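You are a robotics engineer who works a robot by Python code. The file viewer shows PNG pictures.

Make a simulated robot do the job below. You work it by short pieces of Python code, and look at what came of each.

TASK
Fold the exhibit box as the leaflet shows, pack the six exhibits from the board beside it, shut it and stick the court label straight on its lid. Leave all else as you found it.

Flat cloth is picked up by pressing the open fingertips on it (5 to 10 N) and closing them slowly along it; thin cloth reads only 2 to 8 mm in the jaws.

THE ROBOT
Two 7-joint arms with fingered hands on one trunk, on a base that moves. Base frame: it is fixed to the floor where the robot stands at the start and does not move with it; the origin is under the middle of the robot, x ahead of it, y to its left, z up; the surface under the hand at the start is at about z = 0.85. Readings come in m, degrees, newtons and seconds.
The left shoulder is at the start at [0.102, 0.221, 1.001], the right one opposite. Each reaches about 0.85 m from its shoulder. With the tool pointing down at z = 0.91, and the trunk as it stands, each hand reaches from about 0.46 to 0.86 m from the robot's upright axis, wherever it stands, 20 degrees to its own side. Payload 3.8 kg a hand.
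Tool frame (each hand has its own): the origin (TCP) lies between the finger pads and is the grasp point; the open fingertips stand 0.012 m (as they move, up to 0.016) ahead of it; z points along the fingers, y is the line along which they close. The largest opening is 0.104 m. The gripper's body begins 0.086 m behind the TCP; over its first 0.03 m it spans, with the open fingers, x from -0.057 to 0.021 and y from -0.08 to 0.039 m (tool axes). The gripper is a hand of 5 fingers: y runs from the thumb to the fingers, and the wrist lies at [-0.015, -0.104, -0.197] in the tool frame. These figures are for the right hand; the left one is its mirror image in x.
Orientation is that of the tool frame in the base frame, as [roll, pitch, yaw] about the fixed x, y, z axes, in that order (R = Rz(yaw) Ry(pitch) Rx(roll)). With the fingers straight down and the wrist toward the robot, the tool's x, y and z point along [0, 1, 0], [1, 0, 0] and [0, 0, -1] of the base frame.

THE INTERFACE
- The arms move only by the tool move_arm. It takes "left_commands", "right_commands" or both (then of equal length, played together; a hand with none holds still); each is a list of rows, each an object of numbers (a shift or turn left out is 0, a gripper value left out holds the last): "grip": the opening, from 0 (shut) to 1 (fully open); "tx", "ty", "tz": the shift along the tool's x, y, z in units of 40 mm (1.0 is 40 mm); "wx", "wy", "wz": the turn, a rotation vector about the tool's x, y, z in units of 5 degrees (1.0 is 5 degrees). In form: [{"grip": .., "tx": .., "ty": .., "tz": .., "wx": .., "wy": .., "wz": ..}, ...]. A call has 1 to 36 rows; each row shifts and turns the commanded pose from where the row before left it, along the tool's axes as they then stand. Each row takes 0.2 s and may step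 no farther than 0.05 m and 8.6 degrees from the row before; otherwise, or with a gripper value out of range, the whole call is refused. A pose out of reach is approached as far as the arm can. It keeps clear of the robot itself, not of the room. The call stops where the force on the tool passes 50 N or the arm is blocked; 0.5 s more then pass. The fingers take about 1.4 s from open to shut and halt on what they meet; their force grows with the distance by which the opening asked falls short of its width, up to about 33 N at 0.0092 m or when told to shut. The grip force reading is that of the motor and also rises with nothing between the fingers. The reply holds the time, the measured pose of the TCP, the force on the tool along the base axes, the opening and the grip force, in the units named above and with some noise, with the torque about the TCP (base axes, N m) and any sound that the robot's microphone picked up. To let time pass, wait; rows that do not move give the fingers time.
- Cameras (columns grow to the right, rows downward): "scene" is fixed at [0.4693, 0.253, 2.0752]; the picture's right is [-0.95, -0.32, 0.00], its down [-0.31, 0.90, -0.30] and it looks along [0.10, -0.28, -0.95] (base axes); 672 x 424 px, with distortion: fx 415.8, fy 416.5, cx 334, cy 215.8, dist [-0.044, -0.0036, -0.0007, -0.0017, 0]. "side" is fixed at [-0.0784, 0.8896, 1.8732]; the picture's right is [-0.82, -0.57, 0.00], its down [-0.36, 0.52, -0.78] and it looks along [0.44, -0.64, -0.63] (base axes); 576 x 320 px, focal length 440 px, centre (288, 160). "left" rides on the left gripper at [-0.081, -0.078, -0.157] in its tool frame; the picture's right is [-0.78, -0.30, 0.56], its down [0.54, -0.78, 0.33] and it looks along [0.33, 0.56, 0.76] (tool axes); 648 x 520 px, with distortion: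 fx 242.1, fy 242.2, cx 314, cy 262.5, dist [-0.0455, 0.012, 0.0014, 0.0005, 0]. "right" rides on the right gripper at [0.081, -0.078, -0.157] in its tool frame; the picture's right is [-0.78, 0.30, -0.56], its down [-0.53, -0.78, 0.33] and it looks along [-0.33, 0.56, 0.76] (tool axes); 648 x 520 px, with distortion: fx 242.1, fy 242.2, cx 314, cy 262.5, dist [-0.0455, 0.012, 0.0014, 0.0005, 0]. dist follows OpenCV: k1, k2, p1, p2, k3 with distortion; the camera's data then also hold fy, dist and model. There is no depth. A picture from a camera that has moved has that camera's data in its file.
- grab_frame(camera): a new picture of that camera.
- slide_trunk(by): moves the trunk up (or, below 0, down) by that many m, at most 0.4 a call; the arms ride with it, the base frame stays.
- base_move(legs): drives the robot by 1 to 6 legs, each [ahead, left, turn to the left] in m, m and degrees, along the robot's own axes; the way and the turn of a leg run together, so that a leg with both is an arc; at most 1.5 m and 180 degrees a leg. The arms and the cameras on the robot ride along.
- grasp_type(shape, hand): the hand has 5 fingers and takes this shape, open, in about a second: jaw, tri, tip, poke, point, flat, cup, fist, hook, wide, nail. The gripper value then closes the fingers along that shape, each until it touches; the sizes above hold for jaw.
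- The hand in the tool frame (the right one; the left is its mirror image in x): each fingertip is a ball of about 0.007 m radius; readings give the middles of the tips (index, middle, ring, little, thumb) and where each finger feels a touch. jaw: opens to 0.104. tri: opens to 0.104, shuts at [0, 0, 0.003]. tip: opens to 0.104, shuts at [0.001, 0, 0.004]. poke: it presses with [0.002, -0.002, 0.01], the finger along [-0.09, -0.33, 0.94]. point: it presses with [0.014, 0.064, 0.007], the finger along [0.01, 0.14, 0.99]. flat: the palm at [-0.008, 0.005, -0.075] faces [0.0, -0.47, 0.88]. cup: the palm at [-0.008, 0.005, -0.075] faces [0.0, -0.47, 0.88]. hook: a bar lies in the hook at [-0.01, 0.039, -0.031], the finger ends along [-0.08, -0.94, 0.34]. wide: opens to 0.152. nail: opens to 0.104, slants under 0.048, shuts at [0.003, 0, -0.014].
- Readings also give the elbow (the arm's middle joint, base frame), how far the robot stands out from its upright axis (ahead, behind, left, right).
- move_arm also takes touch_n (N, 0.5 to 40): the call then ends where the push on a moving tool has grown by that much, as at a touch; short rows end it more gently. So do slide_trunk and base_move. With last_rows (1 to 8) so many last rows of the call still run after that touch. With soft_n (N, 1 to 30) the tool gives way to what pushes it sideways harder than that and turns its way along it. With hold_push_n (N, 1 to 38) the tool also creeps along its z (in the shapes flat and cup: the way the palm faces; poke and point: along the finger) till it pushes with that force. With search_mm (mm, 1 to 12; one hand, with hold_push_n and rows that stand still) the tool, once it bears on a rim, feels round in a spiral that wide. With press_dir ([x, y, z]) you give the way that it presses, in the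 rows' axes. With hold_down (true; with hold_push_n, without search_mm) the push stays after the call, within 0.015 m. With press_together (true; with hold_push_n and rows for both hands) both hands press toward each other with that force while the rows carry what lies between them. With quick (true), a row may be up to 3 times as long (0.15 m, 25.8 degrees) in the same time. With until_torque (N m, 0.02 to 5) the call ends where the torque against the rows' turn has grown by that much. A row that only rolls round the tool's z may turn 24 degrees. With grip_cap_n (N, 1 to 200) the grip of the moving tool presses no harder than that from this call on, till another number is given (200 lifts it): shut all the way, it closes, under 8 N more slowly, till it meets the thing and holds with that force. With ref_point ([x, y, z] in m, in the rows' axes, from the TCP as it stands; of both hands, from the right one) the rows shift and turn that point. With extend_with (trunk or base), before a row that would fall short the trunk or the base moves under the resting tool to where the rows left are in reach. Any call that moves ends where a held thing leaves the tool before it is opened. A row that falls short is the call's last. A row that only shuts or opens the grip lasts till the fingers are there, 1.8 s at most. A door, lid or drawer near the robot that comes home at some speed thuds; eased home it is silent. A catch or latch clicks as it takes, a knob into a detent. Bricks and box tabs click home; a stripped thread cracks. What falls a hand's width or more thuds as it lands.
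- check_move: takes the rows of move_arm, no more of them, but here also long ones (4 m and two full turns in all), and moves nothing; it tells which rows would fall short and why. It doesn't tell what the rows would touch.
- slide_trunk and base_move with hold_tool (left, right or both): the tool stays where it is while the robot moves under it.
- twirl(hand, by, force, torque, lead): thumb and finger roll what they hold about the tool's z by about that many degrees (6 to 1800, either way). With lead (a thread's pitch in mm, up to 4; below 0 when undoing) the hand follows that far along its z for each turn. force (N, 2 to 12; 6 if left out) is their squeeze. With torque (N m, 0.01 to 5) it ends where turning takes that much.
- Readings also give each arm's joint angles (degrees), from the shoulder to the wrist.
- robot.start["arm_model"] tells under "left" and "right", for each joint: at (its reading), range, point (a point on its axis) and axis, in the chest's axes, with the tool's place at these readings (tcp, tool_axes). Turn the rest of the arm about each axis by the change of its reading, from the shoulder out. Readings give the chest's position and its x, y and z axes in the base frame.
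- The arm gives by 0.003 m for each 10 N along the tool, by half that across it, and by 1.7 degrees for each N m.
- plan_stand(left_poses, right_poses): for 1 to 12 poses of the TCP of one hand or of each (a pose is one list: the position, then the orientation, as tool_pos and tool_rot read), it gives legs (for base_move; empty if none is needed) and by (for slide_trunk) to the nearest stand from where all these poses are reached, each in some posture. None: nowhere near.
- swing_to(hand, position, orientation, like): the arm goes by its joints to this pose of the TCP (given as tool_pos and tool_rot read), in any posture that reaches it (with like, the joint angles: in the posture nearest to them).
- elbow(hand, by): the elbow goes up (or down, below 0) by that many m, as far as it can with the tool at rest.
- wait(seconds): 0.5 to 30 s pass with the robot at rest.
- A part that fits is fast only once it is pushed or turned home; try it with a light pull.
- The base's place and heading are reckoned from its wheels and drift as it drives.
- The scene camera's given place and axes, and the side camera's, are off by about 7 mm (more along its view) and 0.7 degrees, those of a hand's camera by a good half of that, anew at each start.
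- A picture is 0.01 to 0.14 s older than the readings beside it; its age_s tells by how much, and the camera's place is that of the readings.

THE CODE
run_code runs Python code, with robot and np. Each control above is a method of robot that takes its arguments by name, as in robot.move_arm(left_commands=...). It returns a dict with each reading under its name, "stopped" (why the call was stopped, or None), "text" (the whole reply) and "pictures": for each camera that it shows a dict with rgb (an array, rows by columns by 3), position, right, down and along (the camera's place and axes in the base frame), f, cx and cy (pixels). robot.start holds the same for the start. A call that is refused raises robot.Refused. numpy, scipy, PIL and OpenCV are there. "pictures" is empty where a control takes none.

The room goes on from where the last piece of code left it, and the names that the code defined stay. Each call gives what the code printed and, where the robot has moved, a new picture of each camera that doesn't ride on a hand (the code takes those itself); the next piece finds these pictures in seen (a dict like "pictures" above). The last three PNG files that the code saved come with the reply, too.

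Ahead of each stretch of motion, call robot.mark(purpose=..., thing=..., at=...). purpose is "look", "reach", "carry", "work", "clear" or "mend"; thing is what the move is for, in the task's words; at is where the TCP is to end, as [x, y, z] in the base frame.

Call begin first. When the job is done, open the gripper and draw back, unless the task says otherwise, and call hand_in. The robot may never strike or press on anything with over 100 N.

Request:
begin()

```text
The code runs in /workdir/runs/start0.
time_s: 0.0
left_tool_pos: [0.5766, 0.0223, 1.1013]
left_tool_rot: [179.9, 0.1, 90.0]
left_force: [0.1, 0.0, -0.5]
left_ft_torque: [0.03, 0.02, 0.03]
left_finger_gap: 0.104
left_gripper_force: 0.0
left_shape: jaw
left_fingertips: [[-0.0057, 0.0576, 0.0033], [0.0111, 0.0589, 0.0038], [0.0286, 0.0605, 0.0001], [0.043, 0.0571, -0.0196], [-0.0001, -0.0592, 0.0016]]
left_joint angles: [120.0, 12.6, -50.7, 81.4, 56.8, -115.2, 52.2]
left_elbow: [0.3842, 0.2654, 1.0749]
right_tool_pos: [0.4331, -0.409, 1.0841]
right_tool_rot: [179.9, 0.0, 90.0]
right_force: [-0.1, 0.1, 0.0]
right_ft_torque: [-0.02, -0.02, -0.02]
right_finger_gap: 0.1036
right_gripper_force: 0.0
right_shape: jaw
right_fingertips: [[0.0056, 0.0583, 0.0034], [-0.0112, 0.0593, 0.0046], [-0.0275, 0.0589, -0.0004], [-0.0427, 0.0572, -0.0197], [0.0009, -0.0587, 0.0023]]
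right_joint angles: [52.1, 101.8, 11.2, 107.5, 103.4, -93.3, 19.4]
right_elbow: [0.0936, -0.5059, 1.0689]
trunk travel left (down, up): [-0.1, 0.356]
robot x, y, heading: [0.0008, 0.0009, -0.2]
stands out: [0.653, 0.316, 0.339, 0.574]
chest position: [0.0645, 0.0004, 1.0131]
chest axes: [[0.9459, 0.0, -0.3246], [0.0, 1.0, 0.0001], [0.3246, -0.0001, 0.9459]]
at 0 s; pictures: scene, side
```

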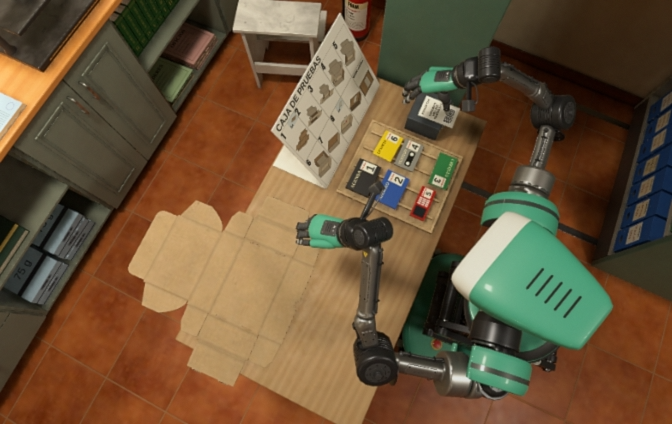

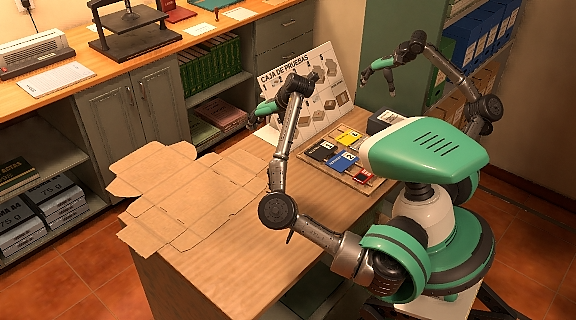

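```python
import numpy as np, cv2, json, os
from PIL import Image
print(robot.start.keys())
for k,v in robot.start.items():
    if k not in('pictures','text'): print(k, v)
P={}
for c in ['scene','side','left','right']:
    r=robot.grab_frame(camera=c)
    p=r['pictures'][c]
    P[c]=p
    print(c,{k:v for k,v in p.items() if k!='rgb'})
def save(name,img,s=1):
    im=Image.fromarray(img)
    if s!=1: im=im.resize((int(im.width*s),int(im.height*s)),Image.LANCZOS)
    im.save(name)
save('left.png',P['left']['rgb'],2)
save('right.png',P['right']['rgb'],2)
save('scene.png',P['scene']['rgb'],2.5)
print(os.getcwd(), os.listdir('.'))
```

```text
dict_keys(['stopped', 'text', 'time_s', 'left_tool_pos', 'left_tool_rot', 'left_force', 'left_ft_torque', 'left_finger_gap', 'left_gripper_force', 'left_shape', 'left_fingertips', 'left_joint angles', 'left_elbow', 'right_tool_pos', 'right_tool_rot', 'right_force', 'right_ft_torque', 'right_finger_gap', 'right_gripper_force', 'right_shape', 'right_fingertips', 'right_joint angles', 'right_elbow', 'trunk travel left (down, up)', 'robot x, y, heading', 'stands out', 'chest position', 'chest axes', 'pictures', 'arm_model'])
stopped None
time_s 0.0
left_tool_pos [0.5766, 0.0223, 1.1013]
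left_tool_rot [179.9, 0.1, 90.0]
left_force [0.1, 0.0, -0.5]
left_ft_torque [0.03, 0.02, 0.03]
left_finger_gap 0.104
left_gripper_force 0.0
left_shape jaw
left_fingertips [[-0.0057, 0.0576, 0.0033], [0.0111, 0.0589, 0.0038], [0.0286, 0.0605, 0.0001], [0.043, 0.0571, -0.0196], [-0.0001, -0.0592, 0.0016]]
left_joint angles [120.0, 12.6, -50.7, 81.4, 56.8, -115.2, 52.2]
left_elbow [0.3842, 0.2654, 1.0749]
right_tool_pos [0.4331, -0.409, 1.0841]
right_tool_rot [179.9, 0.0, 90.0]
right_force [-0.1, 0.1, 0.0]
right_ft_torque [-0.02, -0.02, -0.02]
right_finger_gap 0.1036
right_gripper_force 0.0
right_shape jaw
right_fingertips [[0.0056, 0.0583, 0.0034], [-0.0112, 0.0593, 0.0046], [-0.0275, 0.0589, -0.0004], [-0.0427, 0.0572, -0.0197], [0.0009, -0.0587, 0.0023]]
right_joint angles [52.1, 101.8, 11.2, 107.5, 103.4, -93.3, 19.4]
right_elbow [0.0936, -0.5059, 1.0689]
trunk travel left (down, up) [-0.1, 0.356]
robot x, y, heading [0.0008, 0.0009, -0.2]
stands out [0.653, 0.316, 0.339, 0.574]
chest position [0.0645, 0.0004, 1.0131]
chest axes [[0.9459, 0.0, -0.3246], [0.0, 1.0, 0.0001], [0.3246, -0.0001, 0.9459]]
arm_model {'left': {'at': [120.03, 12.6, -50.71, 81.38, 56.81, -115.17, 52.18], 'range': [[-66.0, 170.0], [-23.0, 147.0], [-147.0, 147.0], [2.0, 144.0], [-164.0, 164.0], [-115.0, 115.0], [-172.0, 172.0]], 'point': [[0.0396, 0.1522, 0.0002], [0.0396, 0.2212, 0.0001], [0.1136, 0.2403, 0.043], [0.2813, 0.2626, 0.1615], [0.3023, 0.1973, 0.2464], [0.2928, 0.0381, 0.4023], [0.3384, 0.038, 0.3715]], 'axis': [[0.0, -1.0, 0.0001], [-0.5007, 0.0001, 0.8656], [-0.8448, -0.2181, -0.4886], [0.507, -0.6181, -0.6007], [0.0424, 0.714, -0.6989], [-0.4429, -0.6136, -0.6537], [-0.8286, 0.0016, 0.5598]], 'slides': [False, False, False, False, False, False, False], 'tcp': [0.4556, 0.0227, 0.2497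], 'tool_axes': [[0.0011, 1.0, -0.0013], [0.9458, -0.0006, 0.3249], [0.3249, -0.0016, -0.9458]]}, 'right': {'at': [52.06, 101.78, 11.2, 107.52, 103.4, -93.26, 19.44], 'range': [[-66.0, 170.0], [-23.0, 147.0], [-147.0, 147.0], [2.0, 144.0], [-164.0, 164.0], [-115.0, 115.0], [-172.0, 172.0]], 'point': [[0.0396, -0.152, 0.0002], [0.0396, -0.221, 0.0002], [0.0255, -0.3068, 0.0112], [0.006, -0.5057, 0.0632], [0.0559, -0.4981, 0.1598], [0.163, -0.4239, 0.3409], [0.2085, -0.4239, 0.31]], 'axis': [[0.0, -1.0, 0.0001], [-0.6145, -0.0001, -0.7889], [-0.1611, -0.9789, 0.1255], [-0.8769, 0.2003, 0.4369], [0.4804, 0.3325, 0.8116], [0.1865, -0.9429, 0.276], [0.8283, -0.0002, -0.5603]], 'slides': [False, False, False, False, False, False, False], 'tcp': [0.3258, -0.4089, 0.1881], 'tool_axes': [[0.0, 1.0, -0.0003], [0.946, 0.0001, 0.3243], [0.3243, -0.0003, -0.946]]}}
scene {'position': array([0.4693, 0.253 , 2.0752]), 'right': array([-0.9462, -0.3236,  0.    ]), 'down': array([-0.309 ,  0.9037, -0.2965]), 'along': array([ 0.0959, -0.2806, -0.955 ]), 'f': 415.8, 'cx': 334.0, 'cy': 215.8, 'fy': 416.5, 'dist': array([-0.044 , -0.0036, -0.0007, -0.0017,  0.    ]), 'model': 'radial', 'age_s': 0.124}
side {'position': array([-0.0784,  0.8896,  1.8732]), 'right': array([-0.8202, -0.572 ,  0.    ]), 'down': array([-0.3612,  0.518 , -0.7754]), 'along': array([ 0.4435, -0.636 , -0.6315]), 'f': 439.6, 'cx': 288.0, 'cy': 160.0, 'age_s': 0.121}
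left {'position': array([ 0.4989, -0.0583,  1.2586]), 'right': array([-0.2957, -0.7763, -0.5567]), 'down': array([-0.7763,  0.5349, -0.3335]), 'along': array([ 0.5567,  0.3336, -0.7608]), 'f': 242.1, 'cx': 314.0, 'cy': 262.5, 'fy': 242.2, 'dist': array([-0.0455,  0.012 ,  0.0014,  0.0005,  0.    ]), 'model': 'radial', 'age_s': 0.112}
right {'position': array([ 0.3562, -0.329 ,  1.2432]), 'right': array([ 0.2957, -0.7761,  0.5569]), 'down': array([-0.7779, -0.534 , -0.3312]), 'along': array([ 0.5545, -0.3353, -0.7616]), 'f': 242.1, 'cx': 314.0, 'cy': 262.5, 'fy': 242.2, 'dist': array([-0.0455,  0.012 ,  0.0014,  0.0005,  0.    ]), 'model': 'radial', 'age_s': 0.114}
/workdir/runs/start0 ['now.json', '.link', '.new', '.mark', 'scene.png', '.shown', 'printed.txt', 'left.png', 'pics', 'right.png']
at 0 s; pictures: left.png, right.png, scene.png
```

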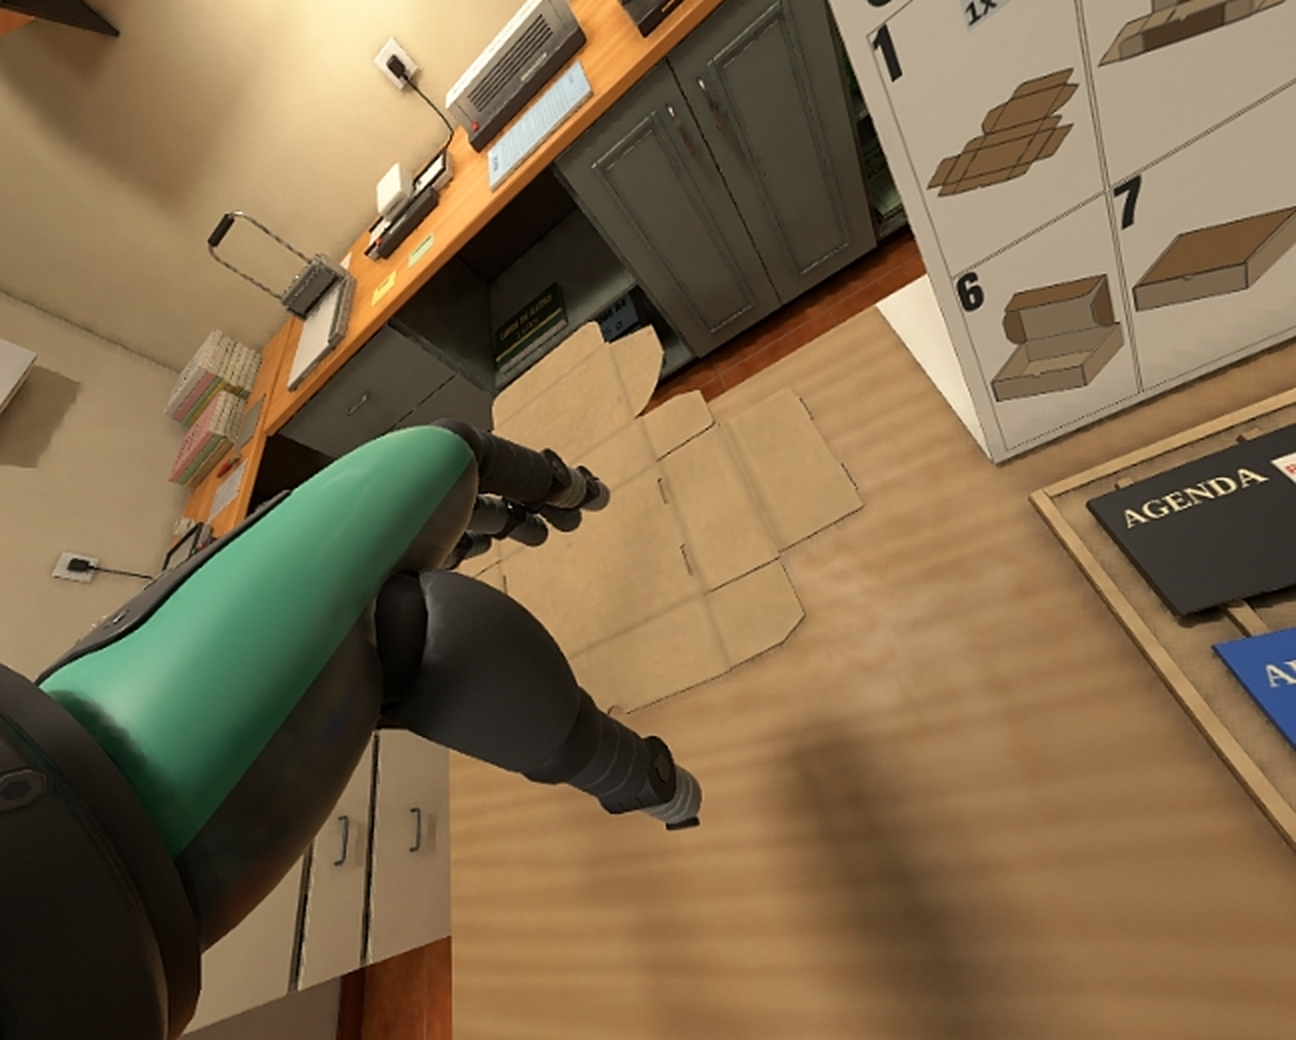

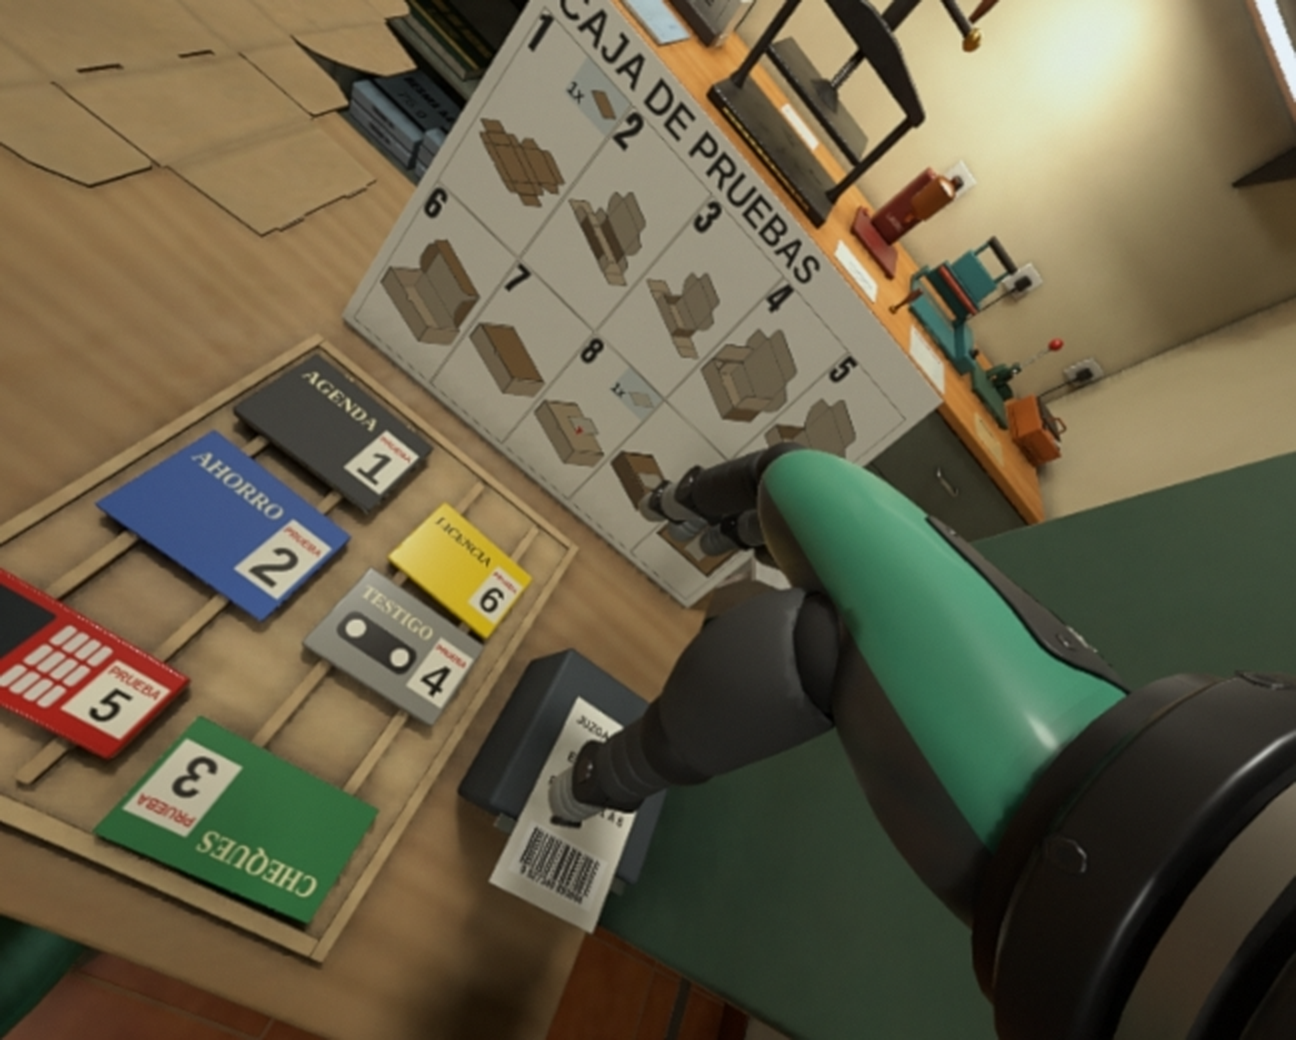

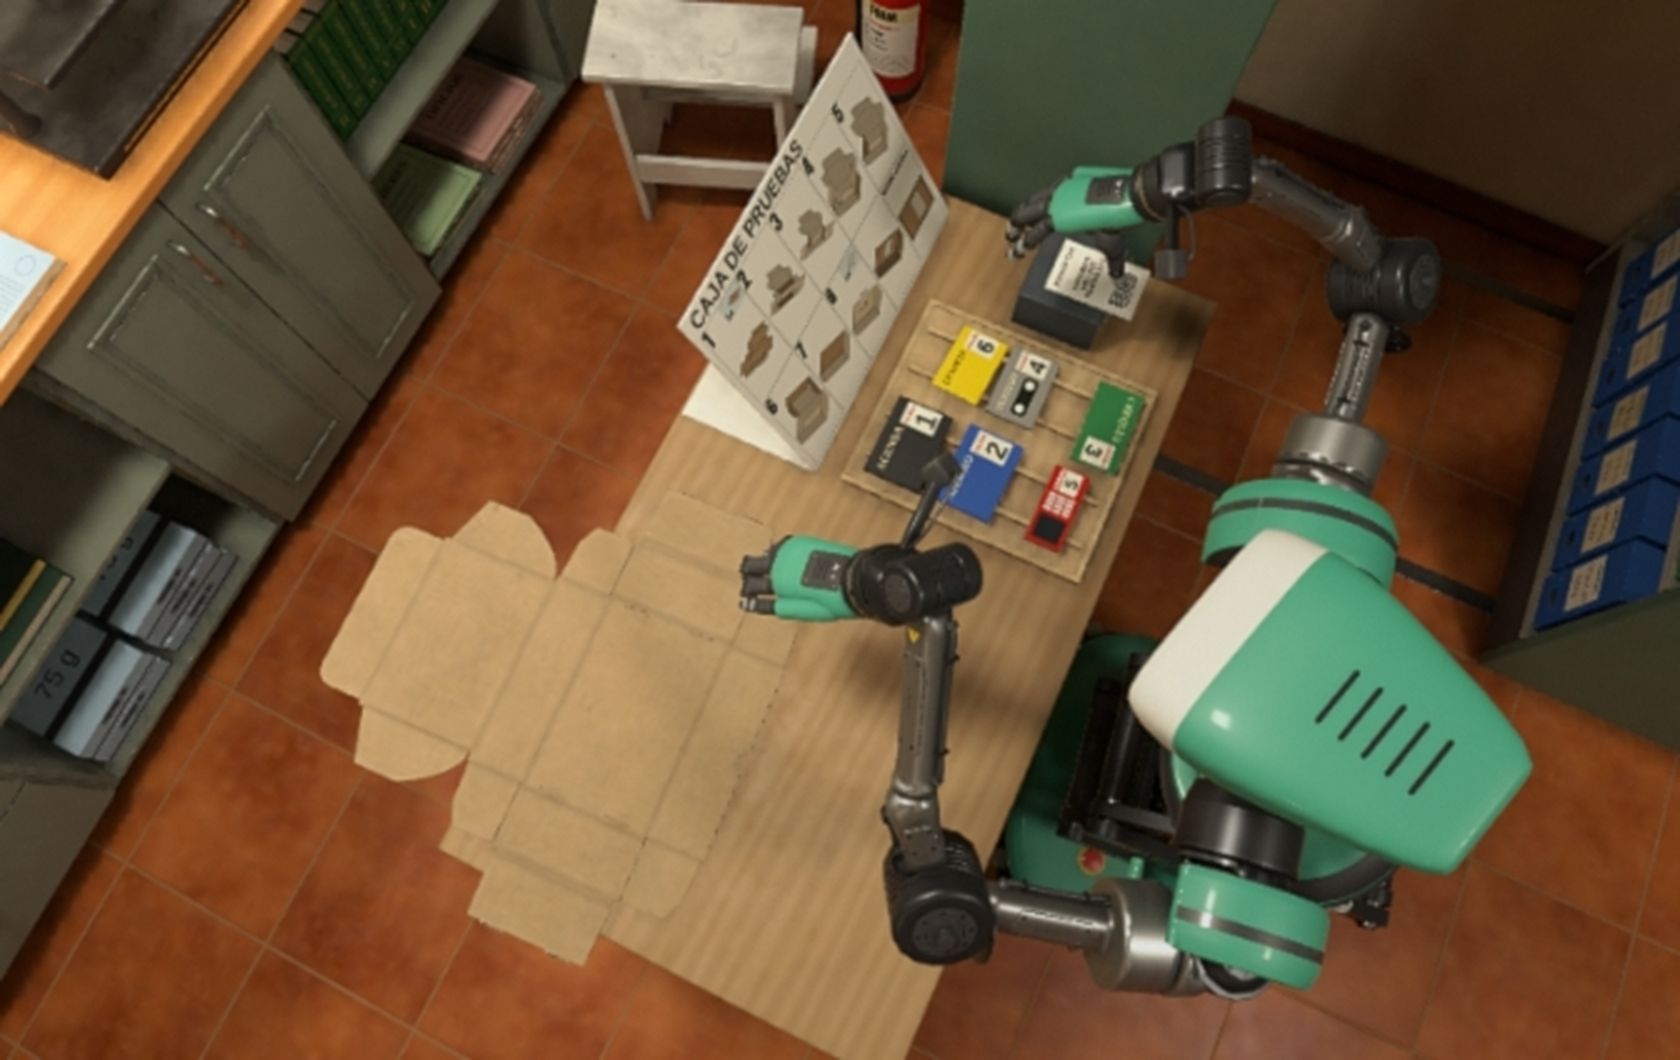

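```python
from scipy.spatial.transform import Rotation as Rot
def grab(c,n=1):
    acc=None
    for i in range(n):
        p=robot.grab_frame(camera=c)['pictures'][c]
        acc=p['rgb'].astype(float) if acc is None else acc+p['rgb']
    p=dict(p); p['rgb']=(acc/n).clip(0,255).astype(np.uint8)
    return p
def Kd(p):
    K=np.array([[p['f'],0,p['cx']],[0,p.get('fy',p['f']),p['cy']],[0,0,1.]])
    d=np.array(p.get('dist',np.zeros(5)),float)
    return K,d
def Rc(p): return np.array([p['right'],p['down'],p['along']],float)
def proj(p,X):
    X=np.asarray(X,float); sh=X.shape[:-1]
    Y=(X.reshape(-1,3)-p['position'])@Rc(p).T
    K,d=Kd(p)
    z=np.maximum(Y[:,2],1e-6)
    x=Y[:,0]/z;y=Y[:,1]/z
    r2=np.minimum(x*x+y*y,9)
    k=1+d[0]*r2+d[1]*r2**2+d[4]*r2**3
    xd=x*k+2*d[2]*x*y+d[3]*(r2+2*x*x); yd=y*k+d[2]*(r2+2*y*y)+2*d[3]*x*y
    uv=np.stack([K[0,0]*xd+K[0,2],K[1,1]*yd+K[1,2]],-1)
    uv[Y[:,2]<=0.001]=-1e4
    return uv.reshape(*sh,2)
def ray(p,uv):
    K,d=Kd(p)
    q=cv2.undistortPointsIter(np.array(uv,float).reshape(-1,1,2),K,d,None,None,(3,50,1e-9)).reshape(-1,2)
    v=np.c_[q,np.ones(len(q))]@Rc(p)
    v/=np.linalg.norm(v,axis=1,keepdims=True)
    return v if np.ndim(uv)>1 else v[0]
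def onz(p,uv,z):
    v=ray(p,uv); t=(z-p['position'][2])/v[...,2]
    return p['position']+v*np.asarray(t)[...,None]
def tri(obs):
    A=np.zeros((3,3));b=np.zeros(3)
    for p,uv in obs:
        v=ray(p,uv);M=np.eye(3)-np.outer(v,v);A+=M;b+=M@p['position']
    X=np.linalg.solve(A,b)
    return X,[np.round(proj(p,X)-np.array(uv),1) for p,uv in obs]
def warp_plane(p,O,U,V,w,h):
    # O top-left, U right vec full, V down vec full
    a,b=np.meshgrid((np.arange(w)+.5)/w,(np.arange(h)+.5)/h)
    X=np.array(O)+a[...,None]*np.array(U)+b[...,None]*np.array(V)
    uv=proj(p,X).astype(np.float32)
    return cv2.remap(p['rgb'],uv[...,0],uv[...,1],cv2.INTER_CUBIC)
def top(p,z,x0,x1,y0,y1,s=1500,grid=0.05):
    w=int((y1-y0)*s);h=int((x1-x0)*s)
    im=warp_plane(p,[x1,y1,z],[0,y0-y1,0],[x0-x1,0,0],w,h).copy()
    if grid:
        for x in np.arange(np.ceil(x0/grid)*grid,x1,grid):
            r=int((x1-x)*s); cv2.line(im,(0,r),(14,r),(0,255,255),1); cv2.putText(im,'%.2f'%x,(16,r+4),0,0.4,(0,255,255),1)
            for y in np.arange(np.ceil(y0/grid)*grid,y1,grid):
                c=int((y1-y)*s); cv2.drawMarker(im,(c,r),(0,255,255),0,5,1)
        for y in np.arange(np.ceil(y0/grid)*grid,y1,grid):
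            c=int((y1-y)*s); cv2.putText(im,'%.2f'%y,(c-14,12),0,0.4,(0,255,255),1)
    return im
def crop(p,u0,v0,u1,v1,s=4,name=None):
    im=p['rgb'][v0:v1,u0:u1]
    im=cv2.resize(im,None,fx=s,fy=s,interpolation=cv2.INTER_CUBIC)
    for u in range((u0+9)//10*10,u1,10):
        c=int((u-u0+.5)*s); cv2.line(im,(c,0),(c,6),(0,255,255),1)
        if u%20==0: cv2.putText(im,str(u),(c-10,18),0,0.35,(0,255,255),1)
    for v in range((v0+9)//10*10,v1,10):
        r=int((v-v0+.5)*s); cv2.line(im,(0,r),(6,r),(0,255,255),1)
        if v%20==0: cv2.putText(im,str(v),(8,r+4),0,0.35,(0,255,255),1)
    if name: save(name,im)
    return im
P0={c:grab(c,12) for c in ['scene','side','left','right']}
# leaflet corners
S=P0['scene'];Rr=P0['right'];L=P0['left'];SD=P0['side']
print(tri([(S,(813/2.5,468/2.5)),(Rr,(344/2,320/2)),(L,(997/2,463/2))]))
print(tri([(S,(947/2.5,212/2.5)),(Rr,(686/2,607/2))]))
print(tri([(S,(850/2.5,33/2.5)),(Rr,(942/2,406/2)),(SD,(330,41))]))
print(tri([(S,(678/2.5,325/2.5)),(SD,(256,77))]))
save('side.png',SD['rgb'],2.5)
save('top.png',top(S,0.85,0.2,1.25,-0.6,0.65,1200))
```

```text
(array([ 0.64811093, -0.18141857,  0.85584245]), [array([-0.3,  1. ]), array([ 0.5, -0.4]), array([ 2.5, -0.9])])
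(array([ 0.59904266, -0.60456398,  0.84556114]), [array([-0. ,  0.2]), array([0.3, 0.1])])
(array([ 0.75223861, -0.61949637,  1.1109804 ]), [array([-1.1, -1.4]), array([-4.1, -2.4]), array([ 2.2, -0.2])])
(array([ 0.79805022, -0.18599723,  1.12393735]), [array([-3.2,  1.2]), array([ 2.5, -0.2])])
at 0 s; pictures: side.png, top.png
```

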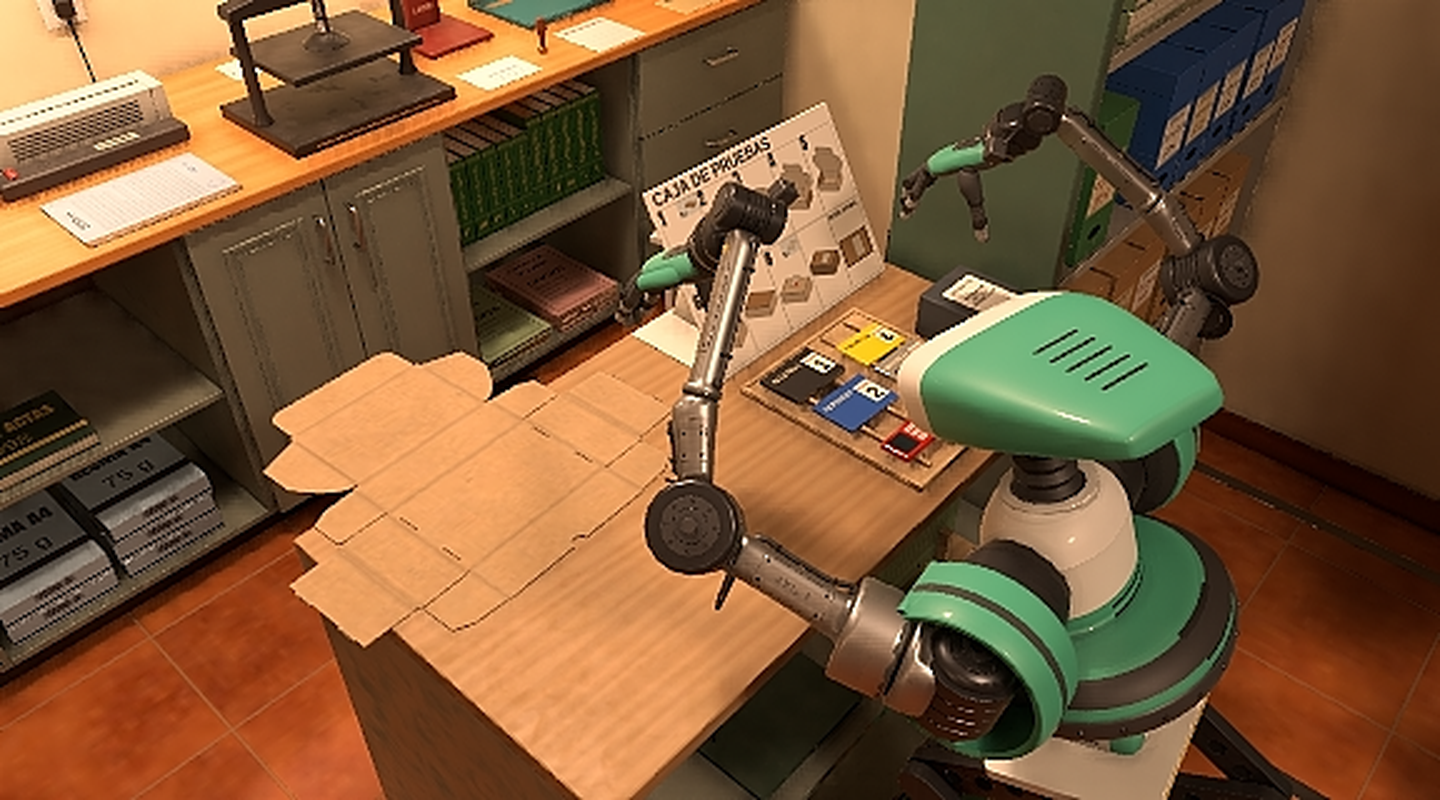

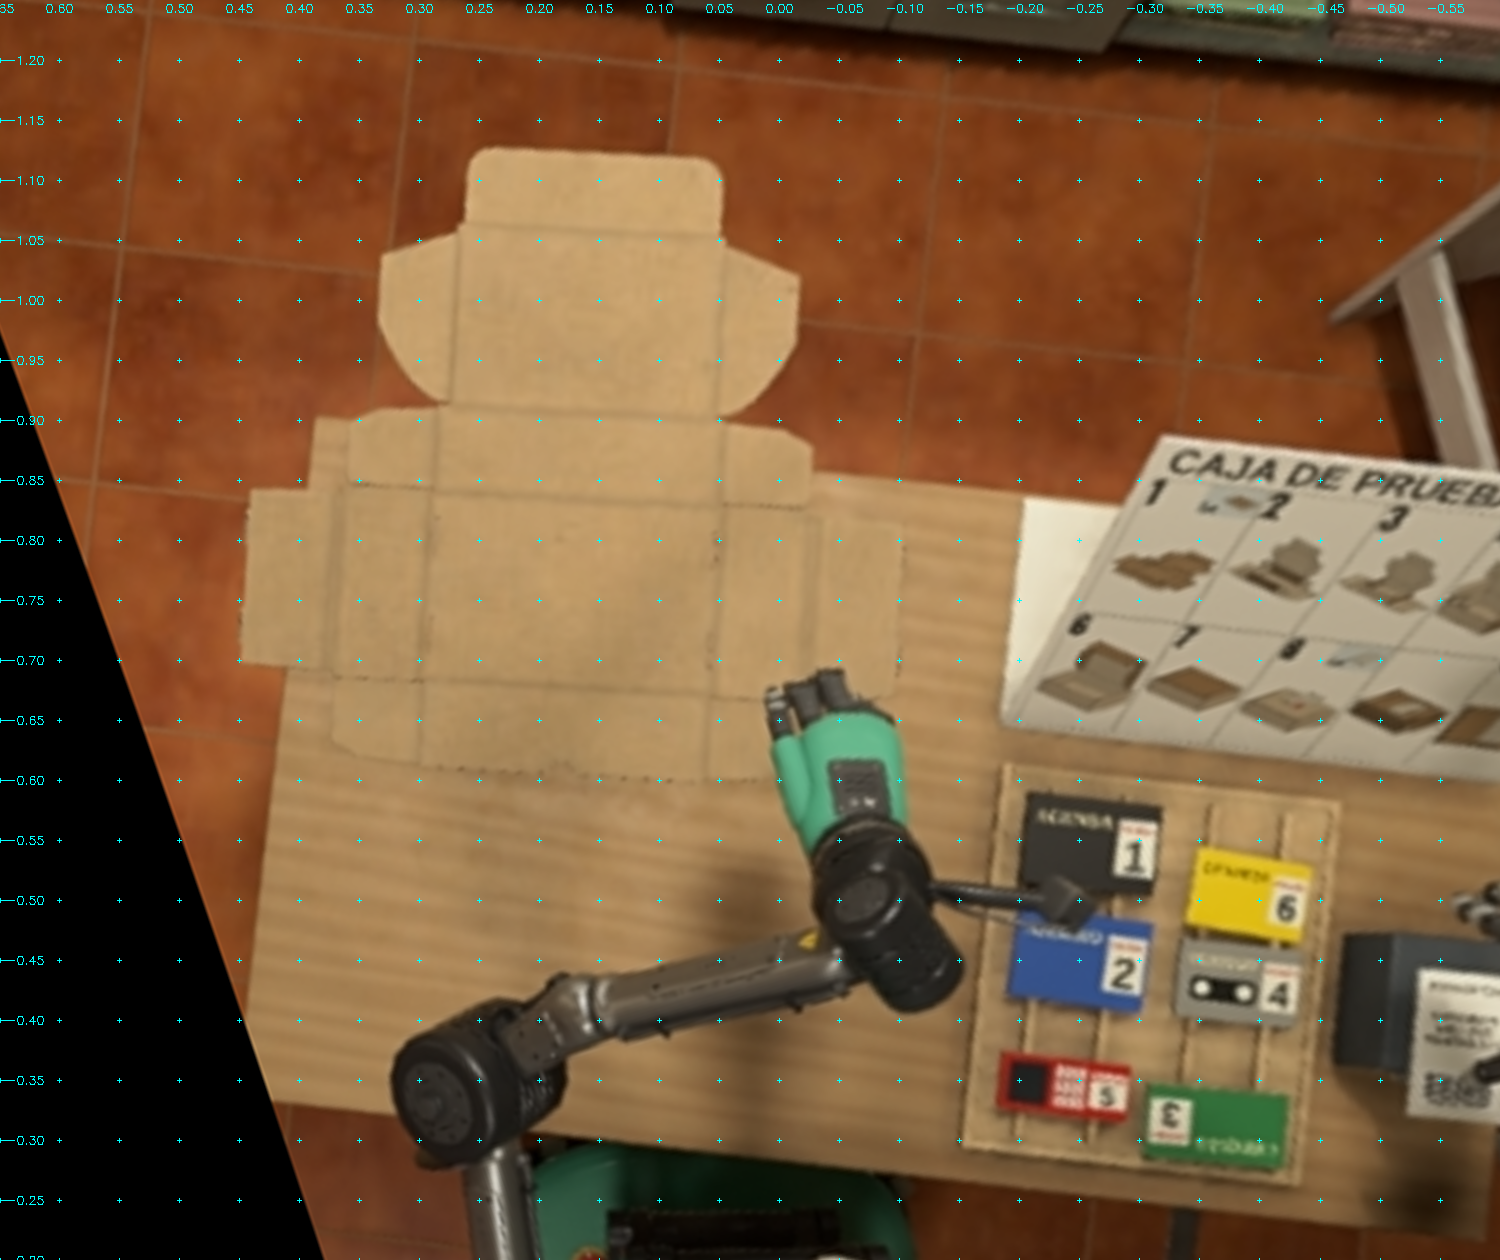

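```python
def leaf(p,pts,w=1720,h=1200):
    # pts: pixel coordinates TL,TR,BR,BL
    K,d=Kd(p)
    q=cv2.undistortPointsIter(np.array(pts,float).reshape(-1,1,2),K,d,None,None,(3,50,1e-9)).reshape(-1,2)
    H=cv2.getPerspectiveTransform(np.float32([[0,0],[w,0],[w,h],[0,h]]),np.float32(q))
    a,b=np.meshgrid(np.arange(w),np.arange(h))
    Q=np.stack([a,b,np.ones_like(a)],-1)@H.T
    X=(Q/Q[...,2:])@Rc(p)+p['position']
    uv=proj(p,X).astype(np.float32)
    return cv2.remap(p['rgb'],uv[...,0],uv[...,1],cv2.INTER_CUBIC)
TL=np.array([0.798,-0.186,1.122]);TR=np.array([0.752,-0.618,1.115]);BR=np.array([0.599,-0.6046,0.848]);BL=np.array([0.648,-0.181,0.853])
for c in ['right','left','scene']:
    p=P0[c]
    save('leaf_%s.png'%c,warp_plane(p,TL+[0,0.01,0.0],TR-TL,BL-TL,1600,1150))
```

```text
at 0 s; pictures: leaf_right.png, leaf_left.png, leaf_scene.png
```

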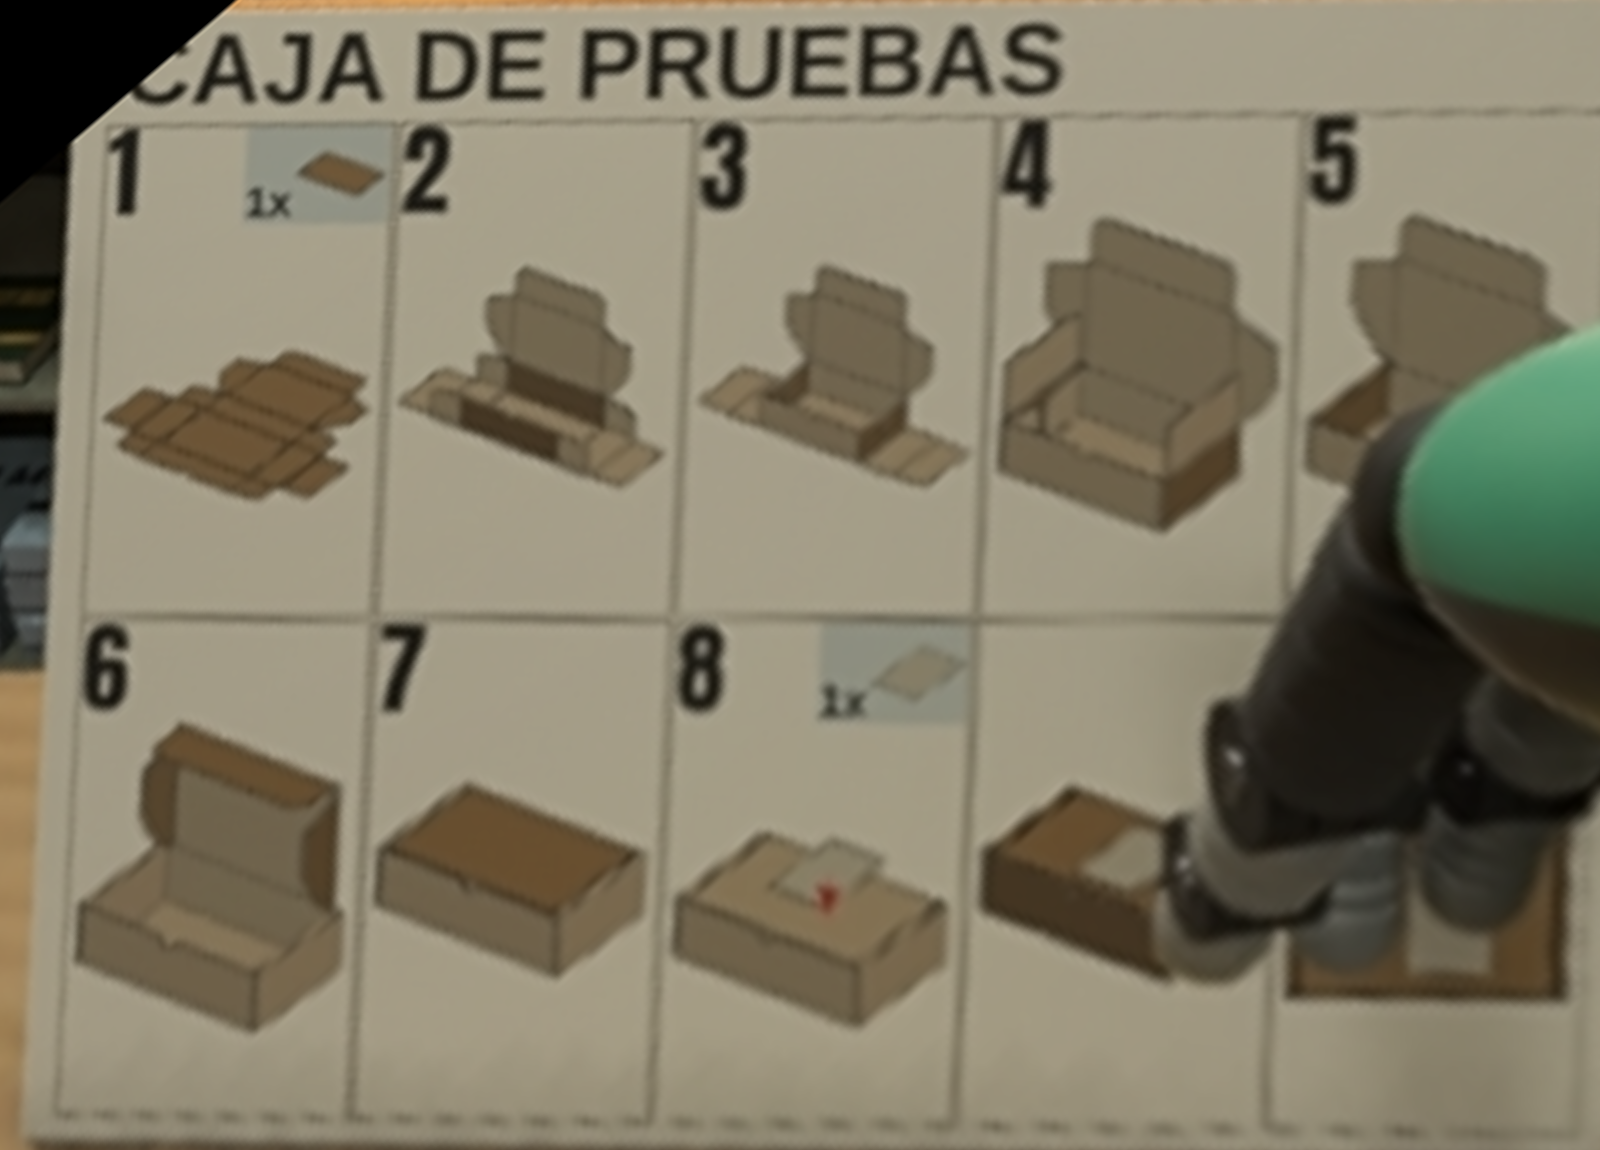

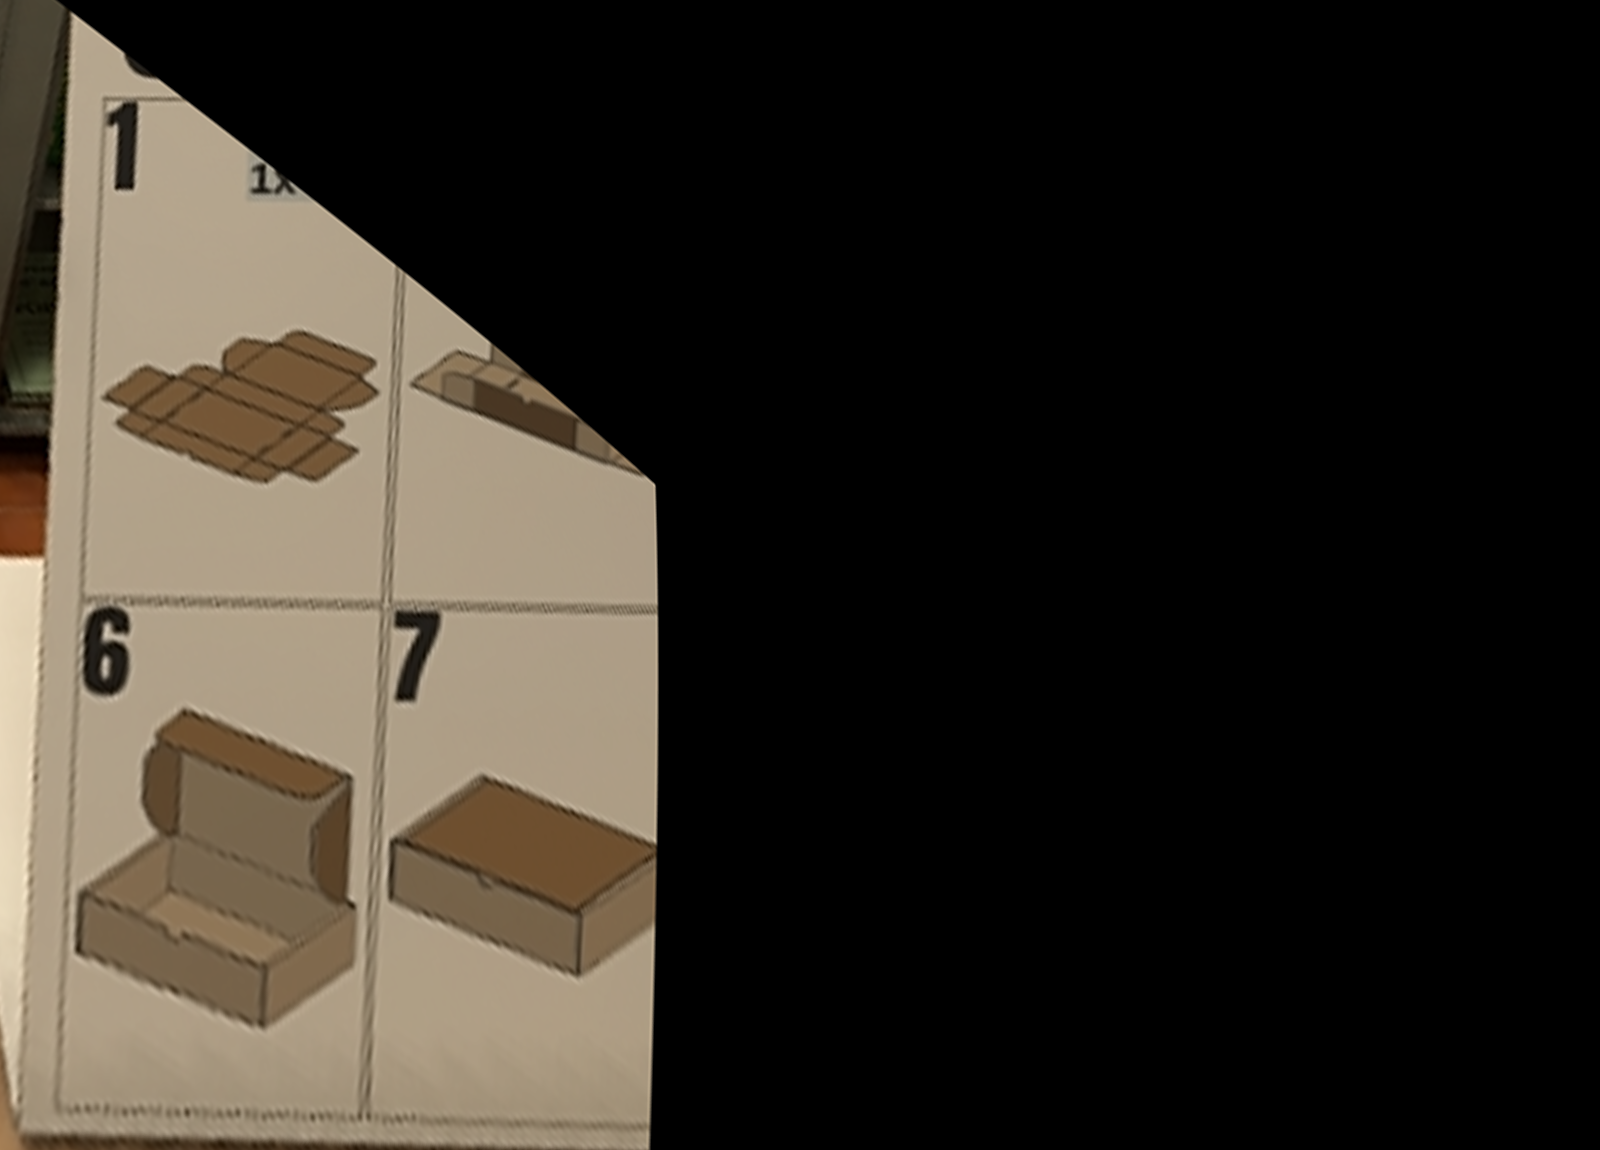

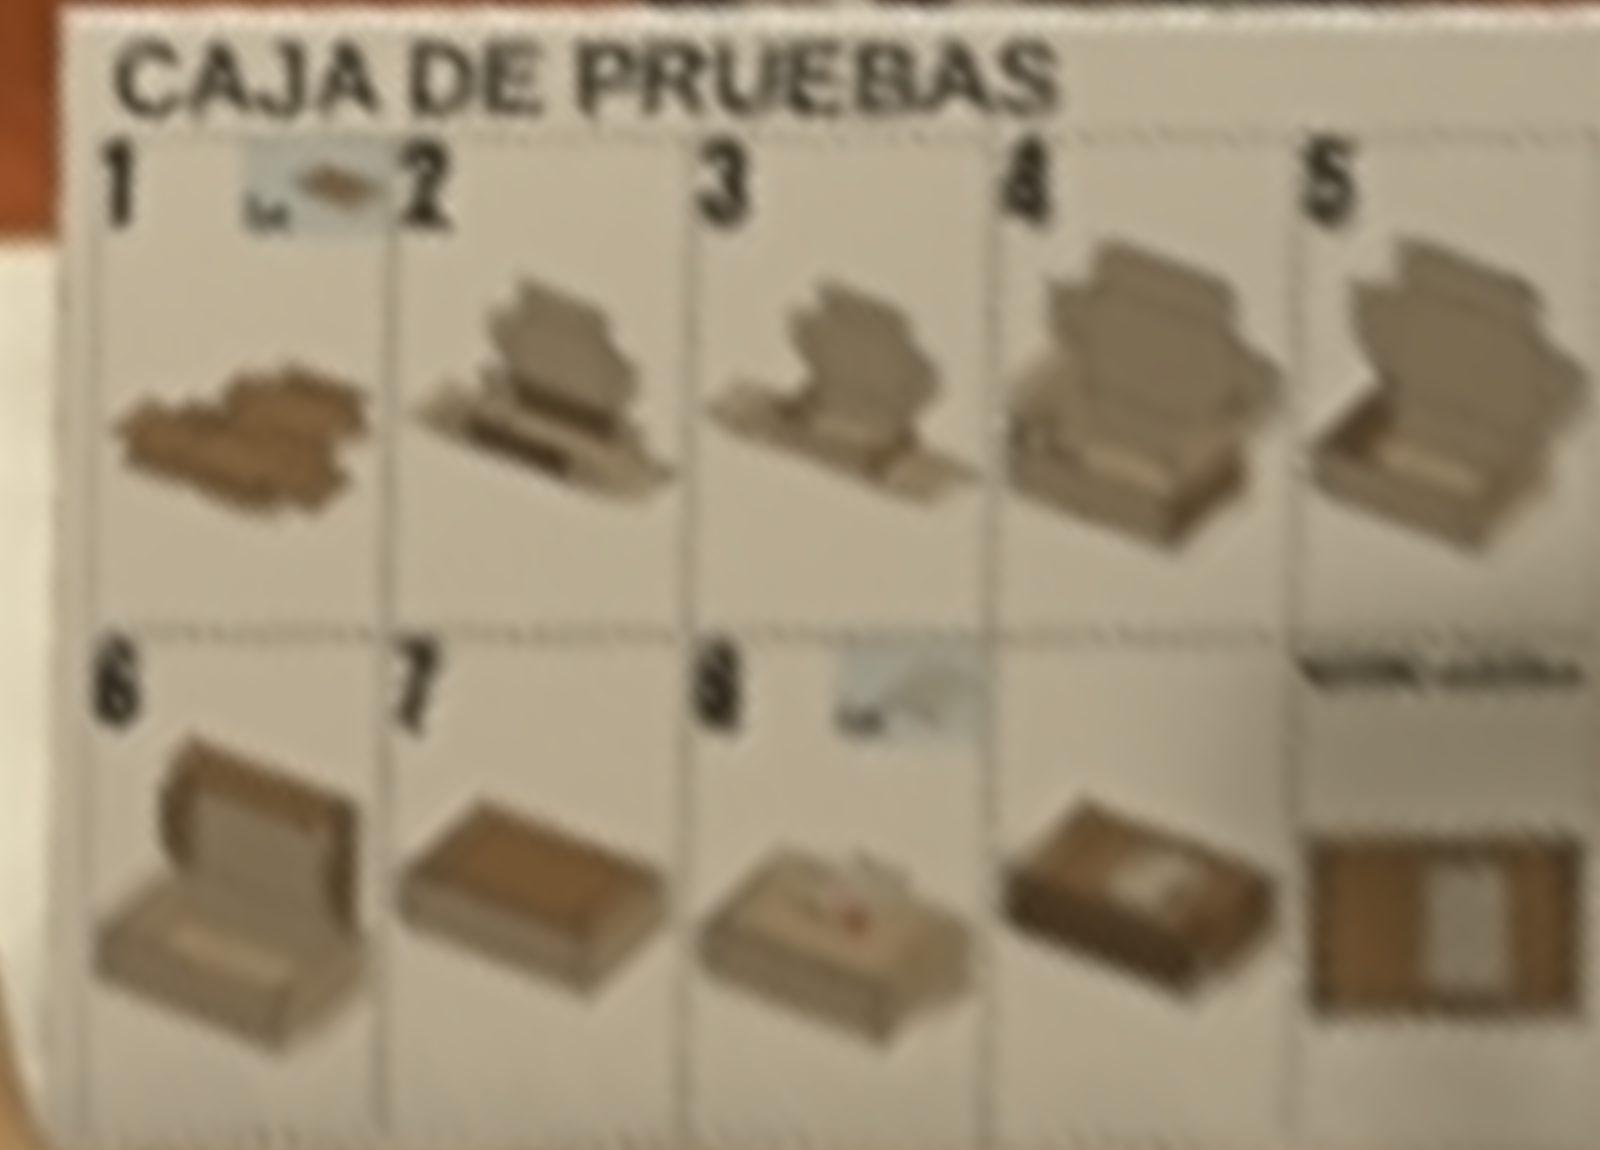

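```python
crop(P0['left'],230,140,450,380,5,'a.png')
crop(P0['right'],0,0,230,140,6,'b.png')
crop(P0['side'],95,130,295,270,7,'c.png')
```

```text
at 0 s; pictures: a.png, b.png, c.png
```

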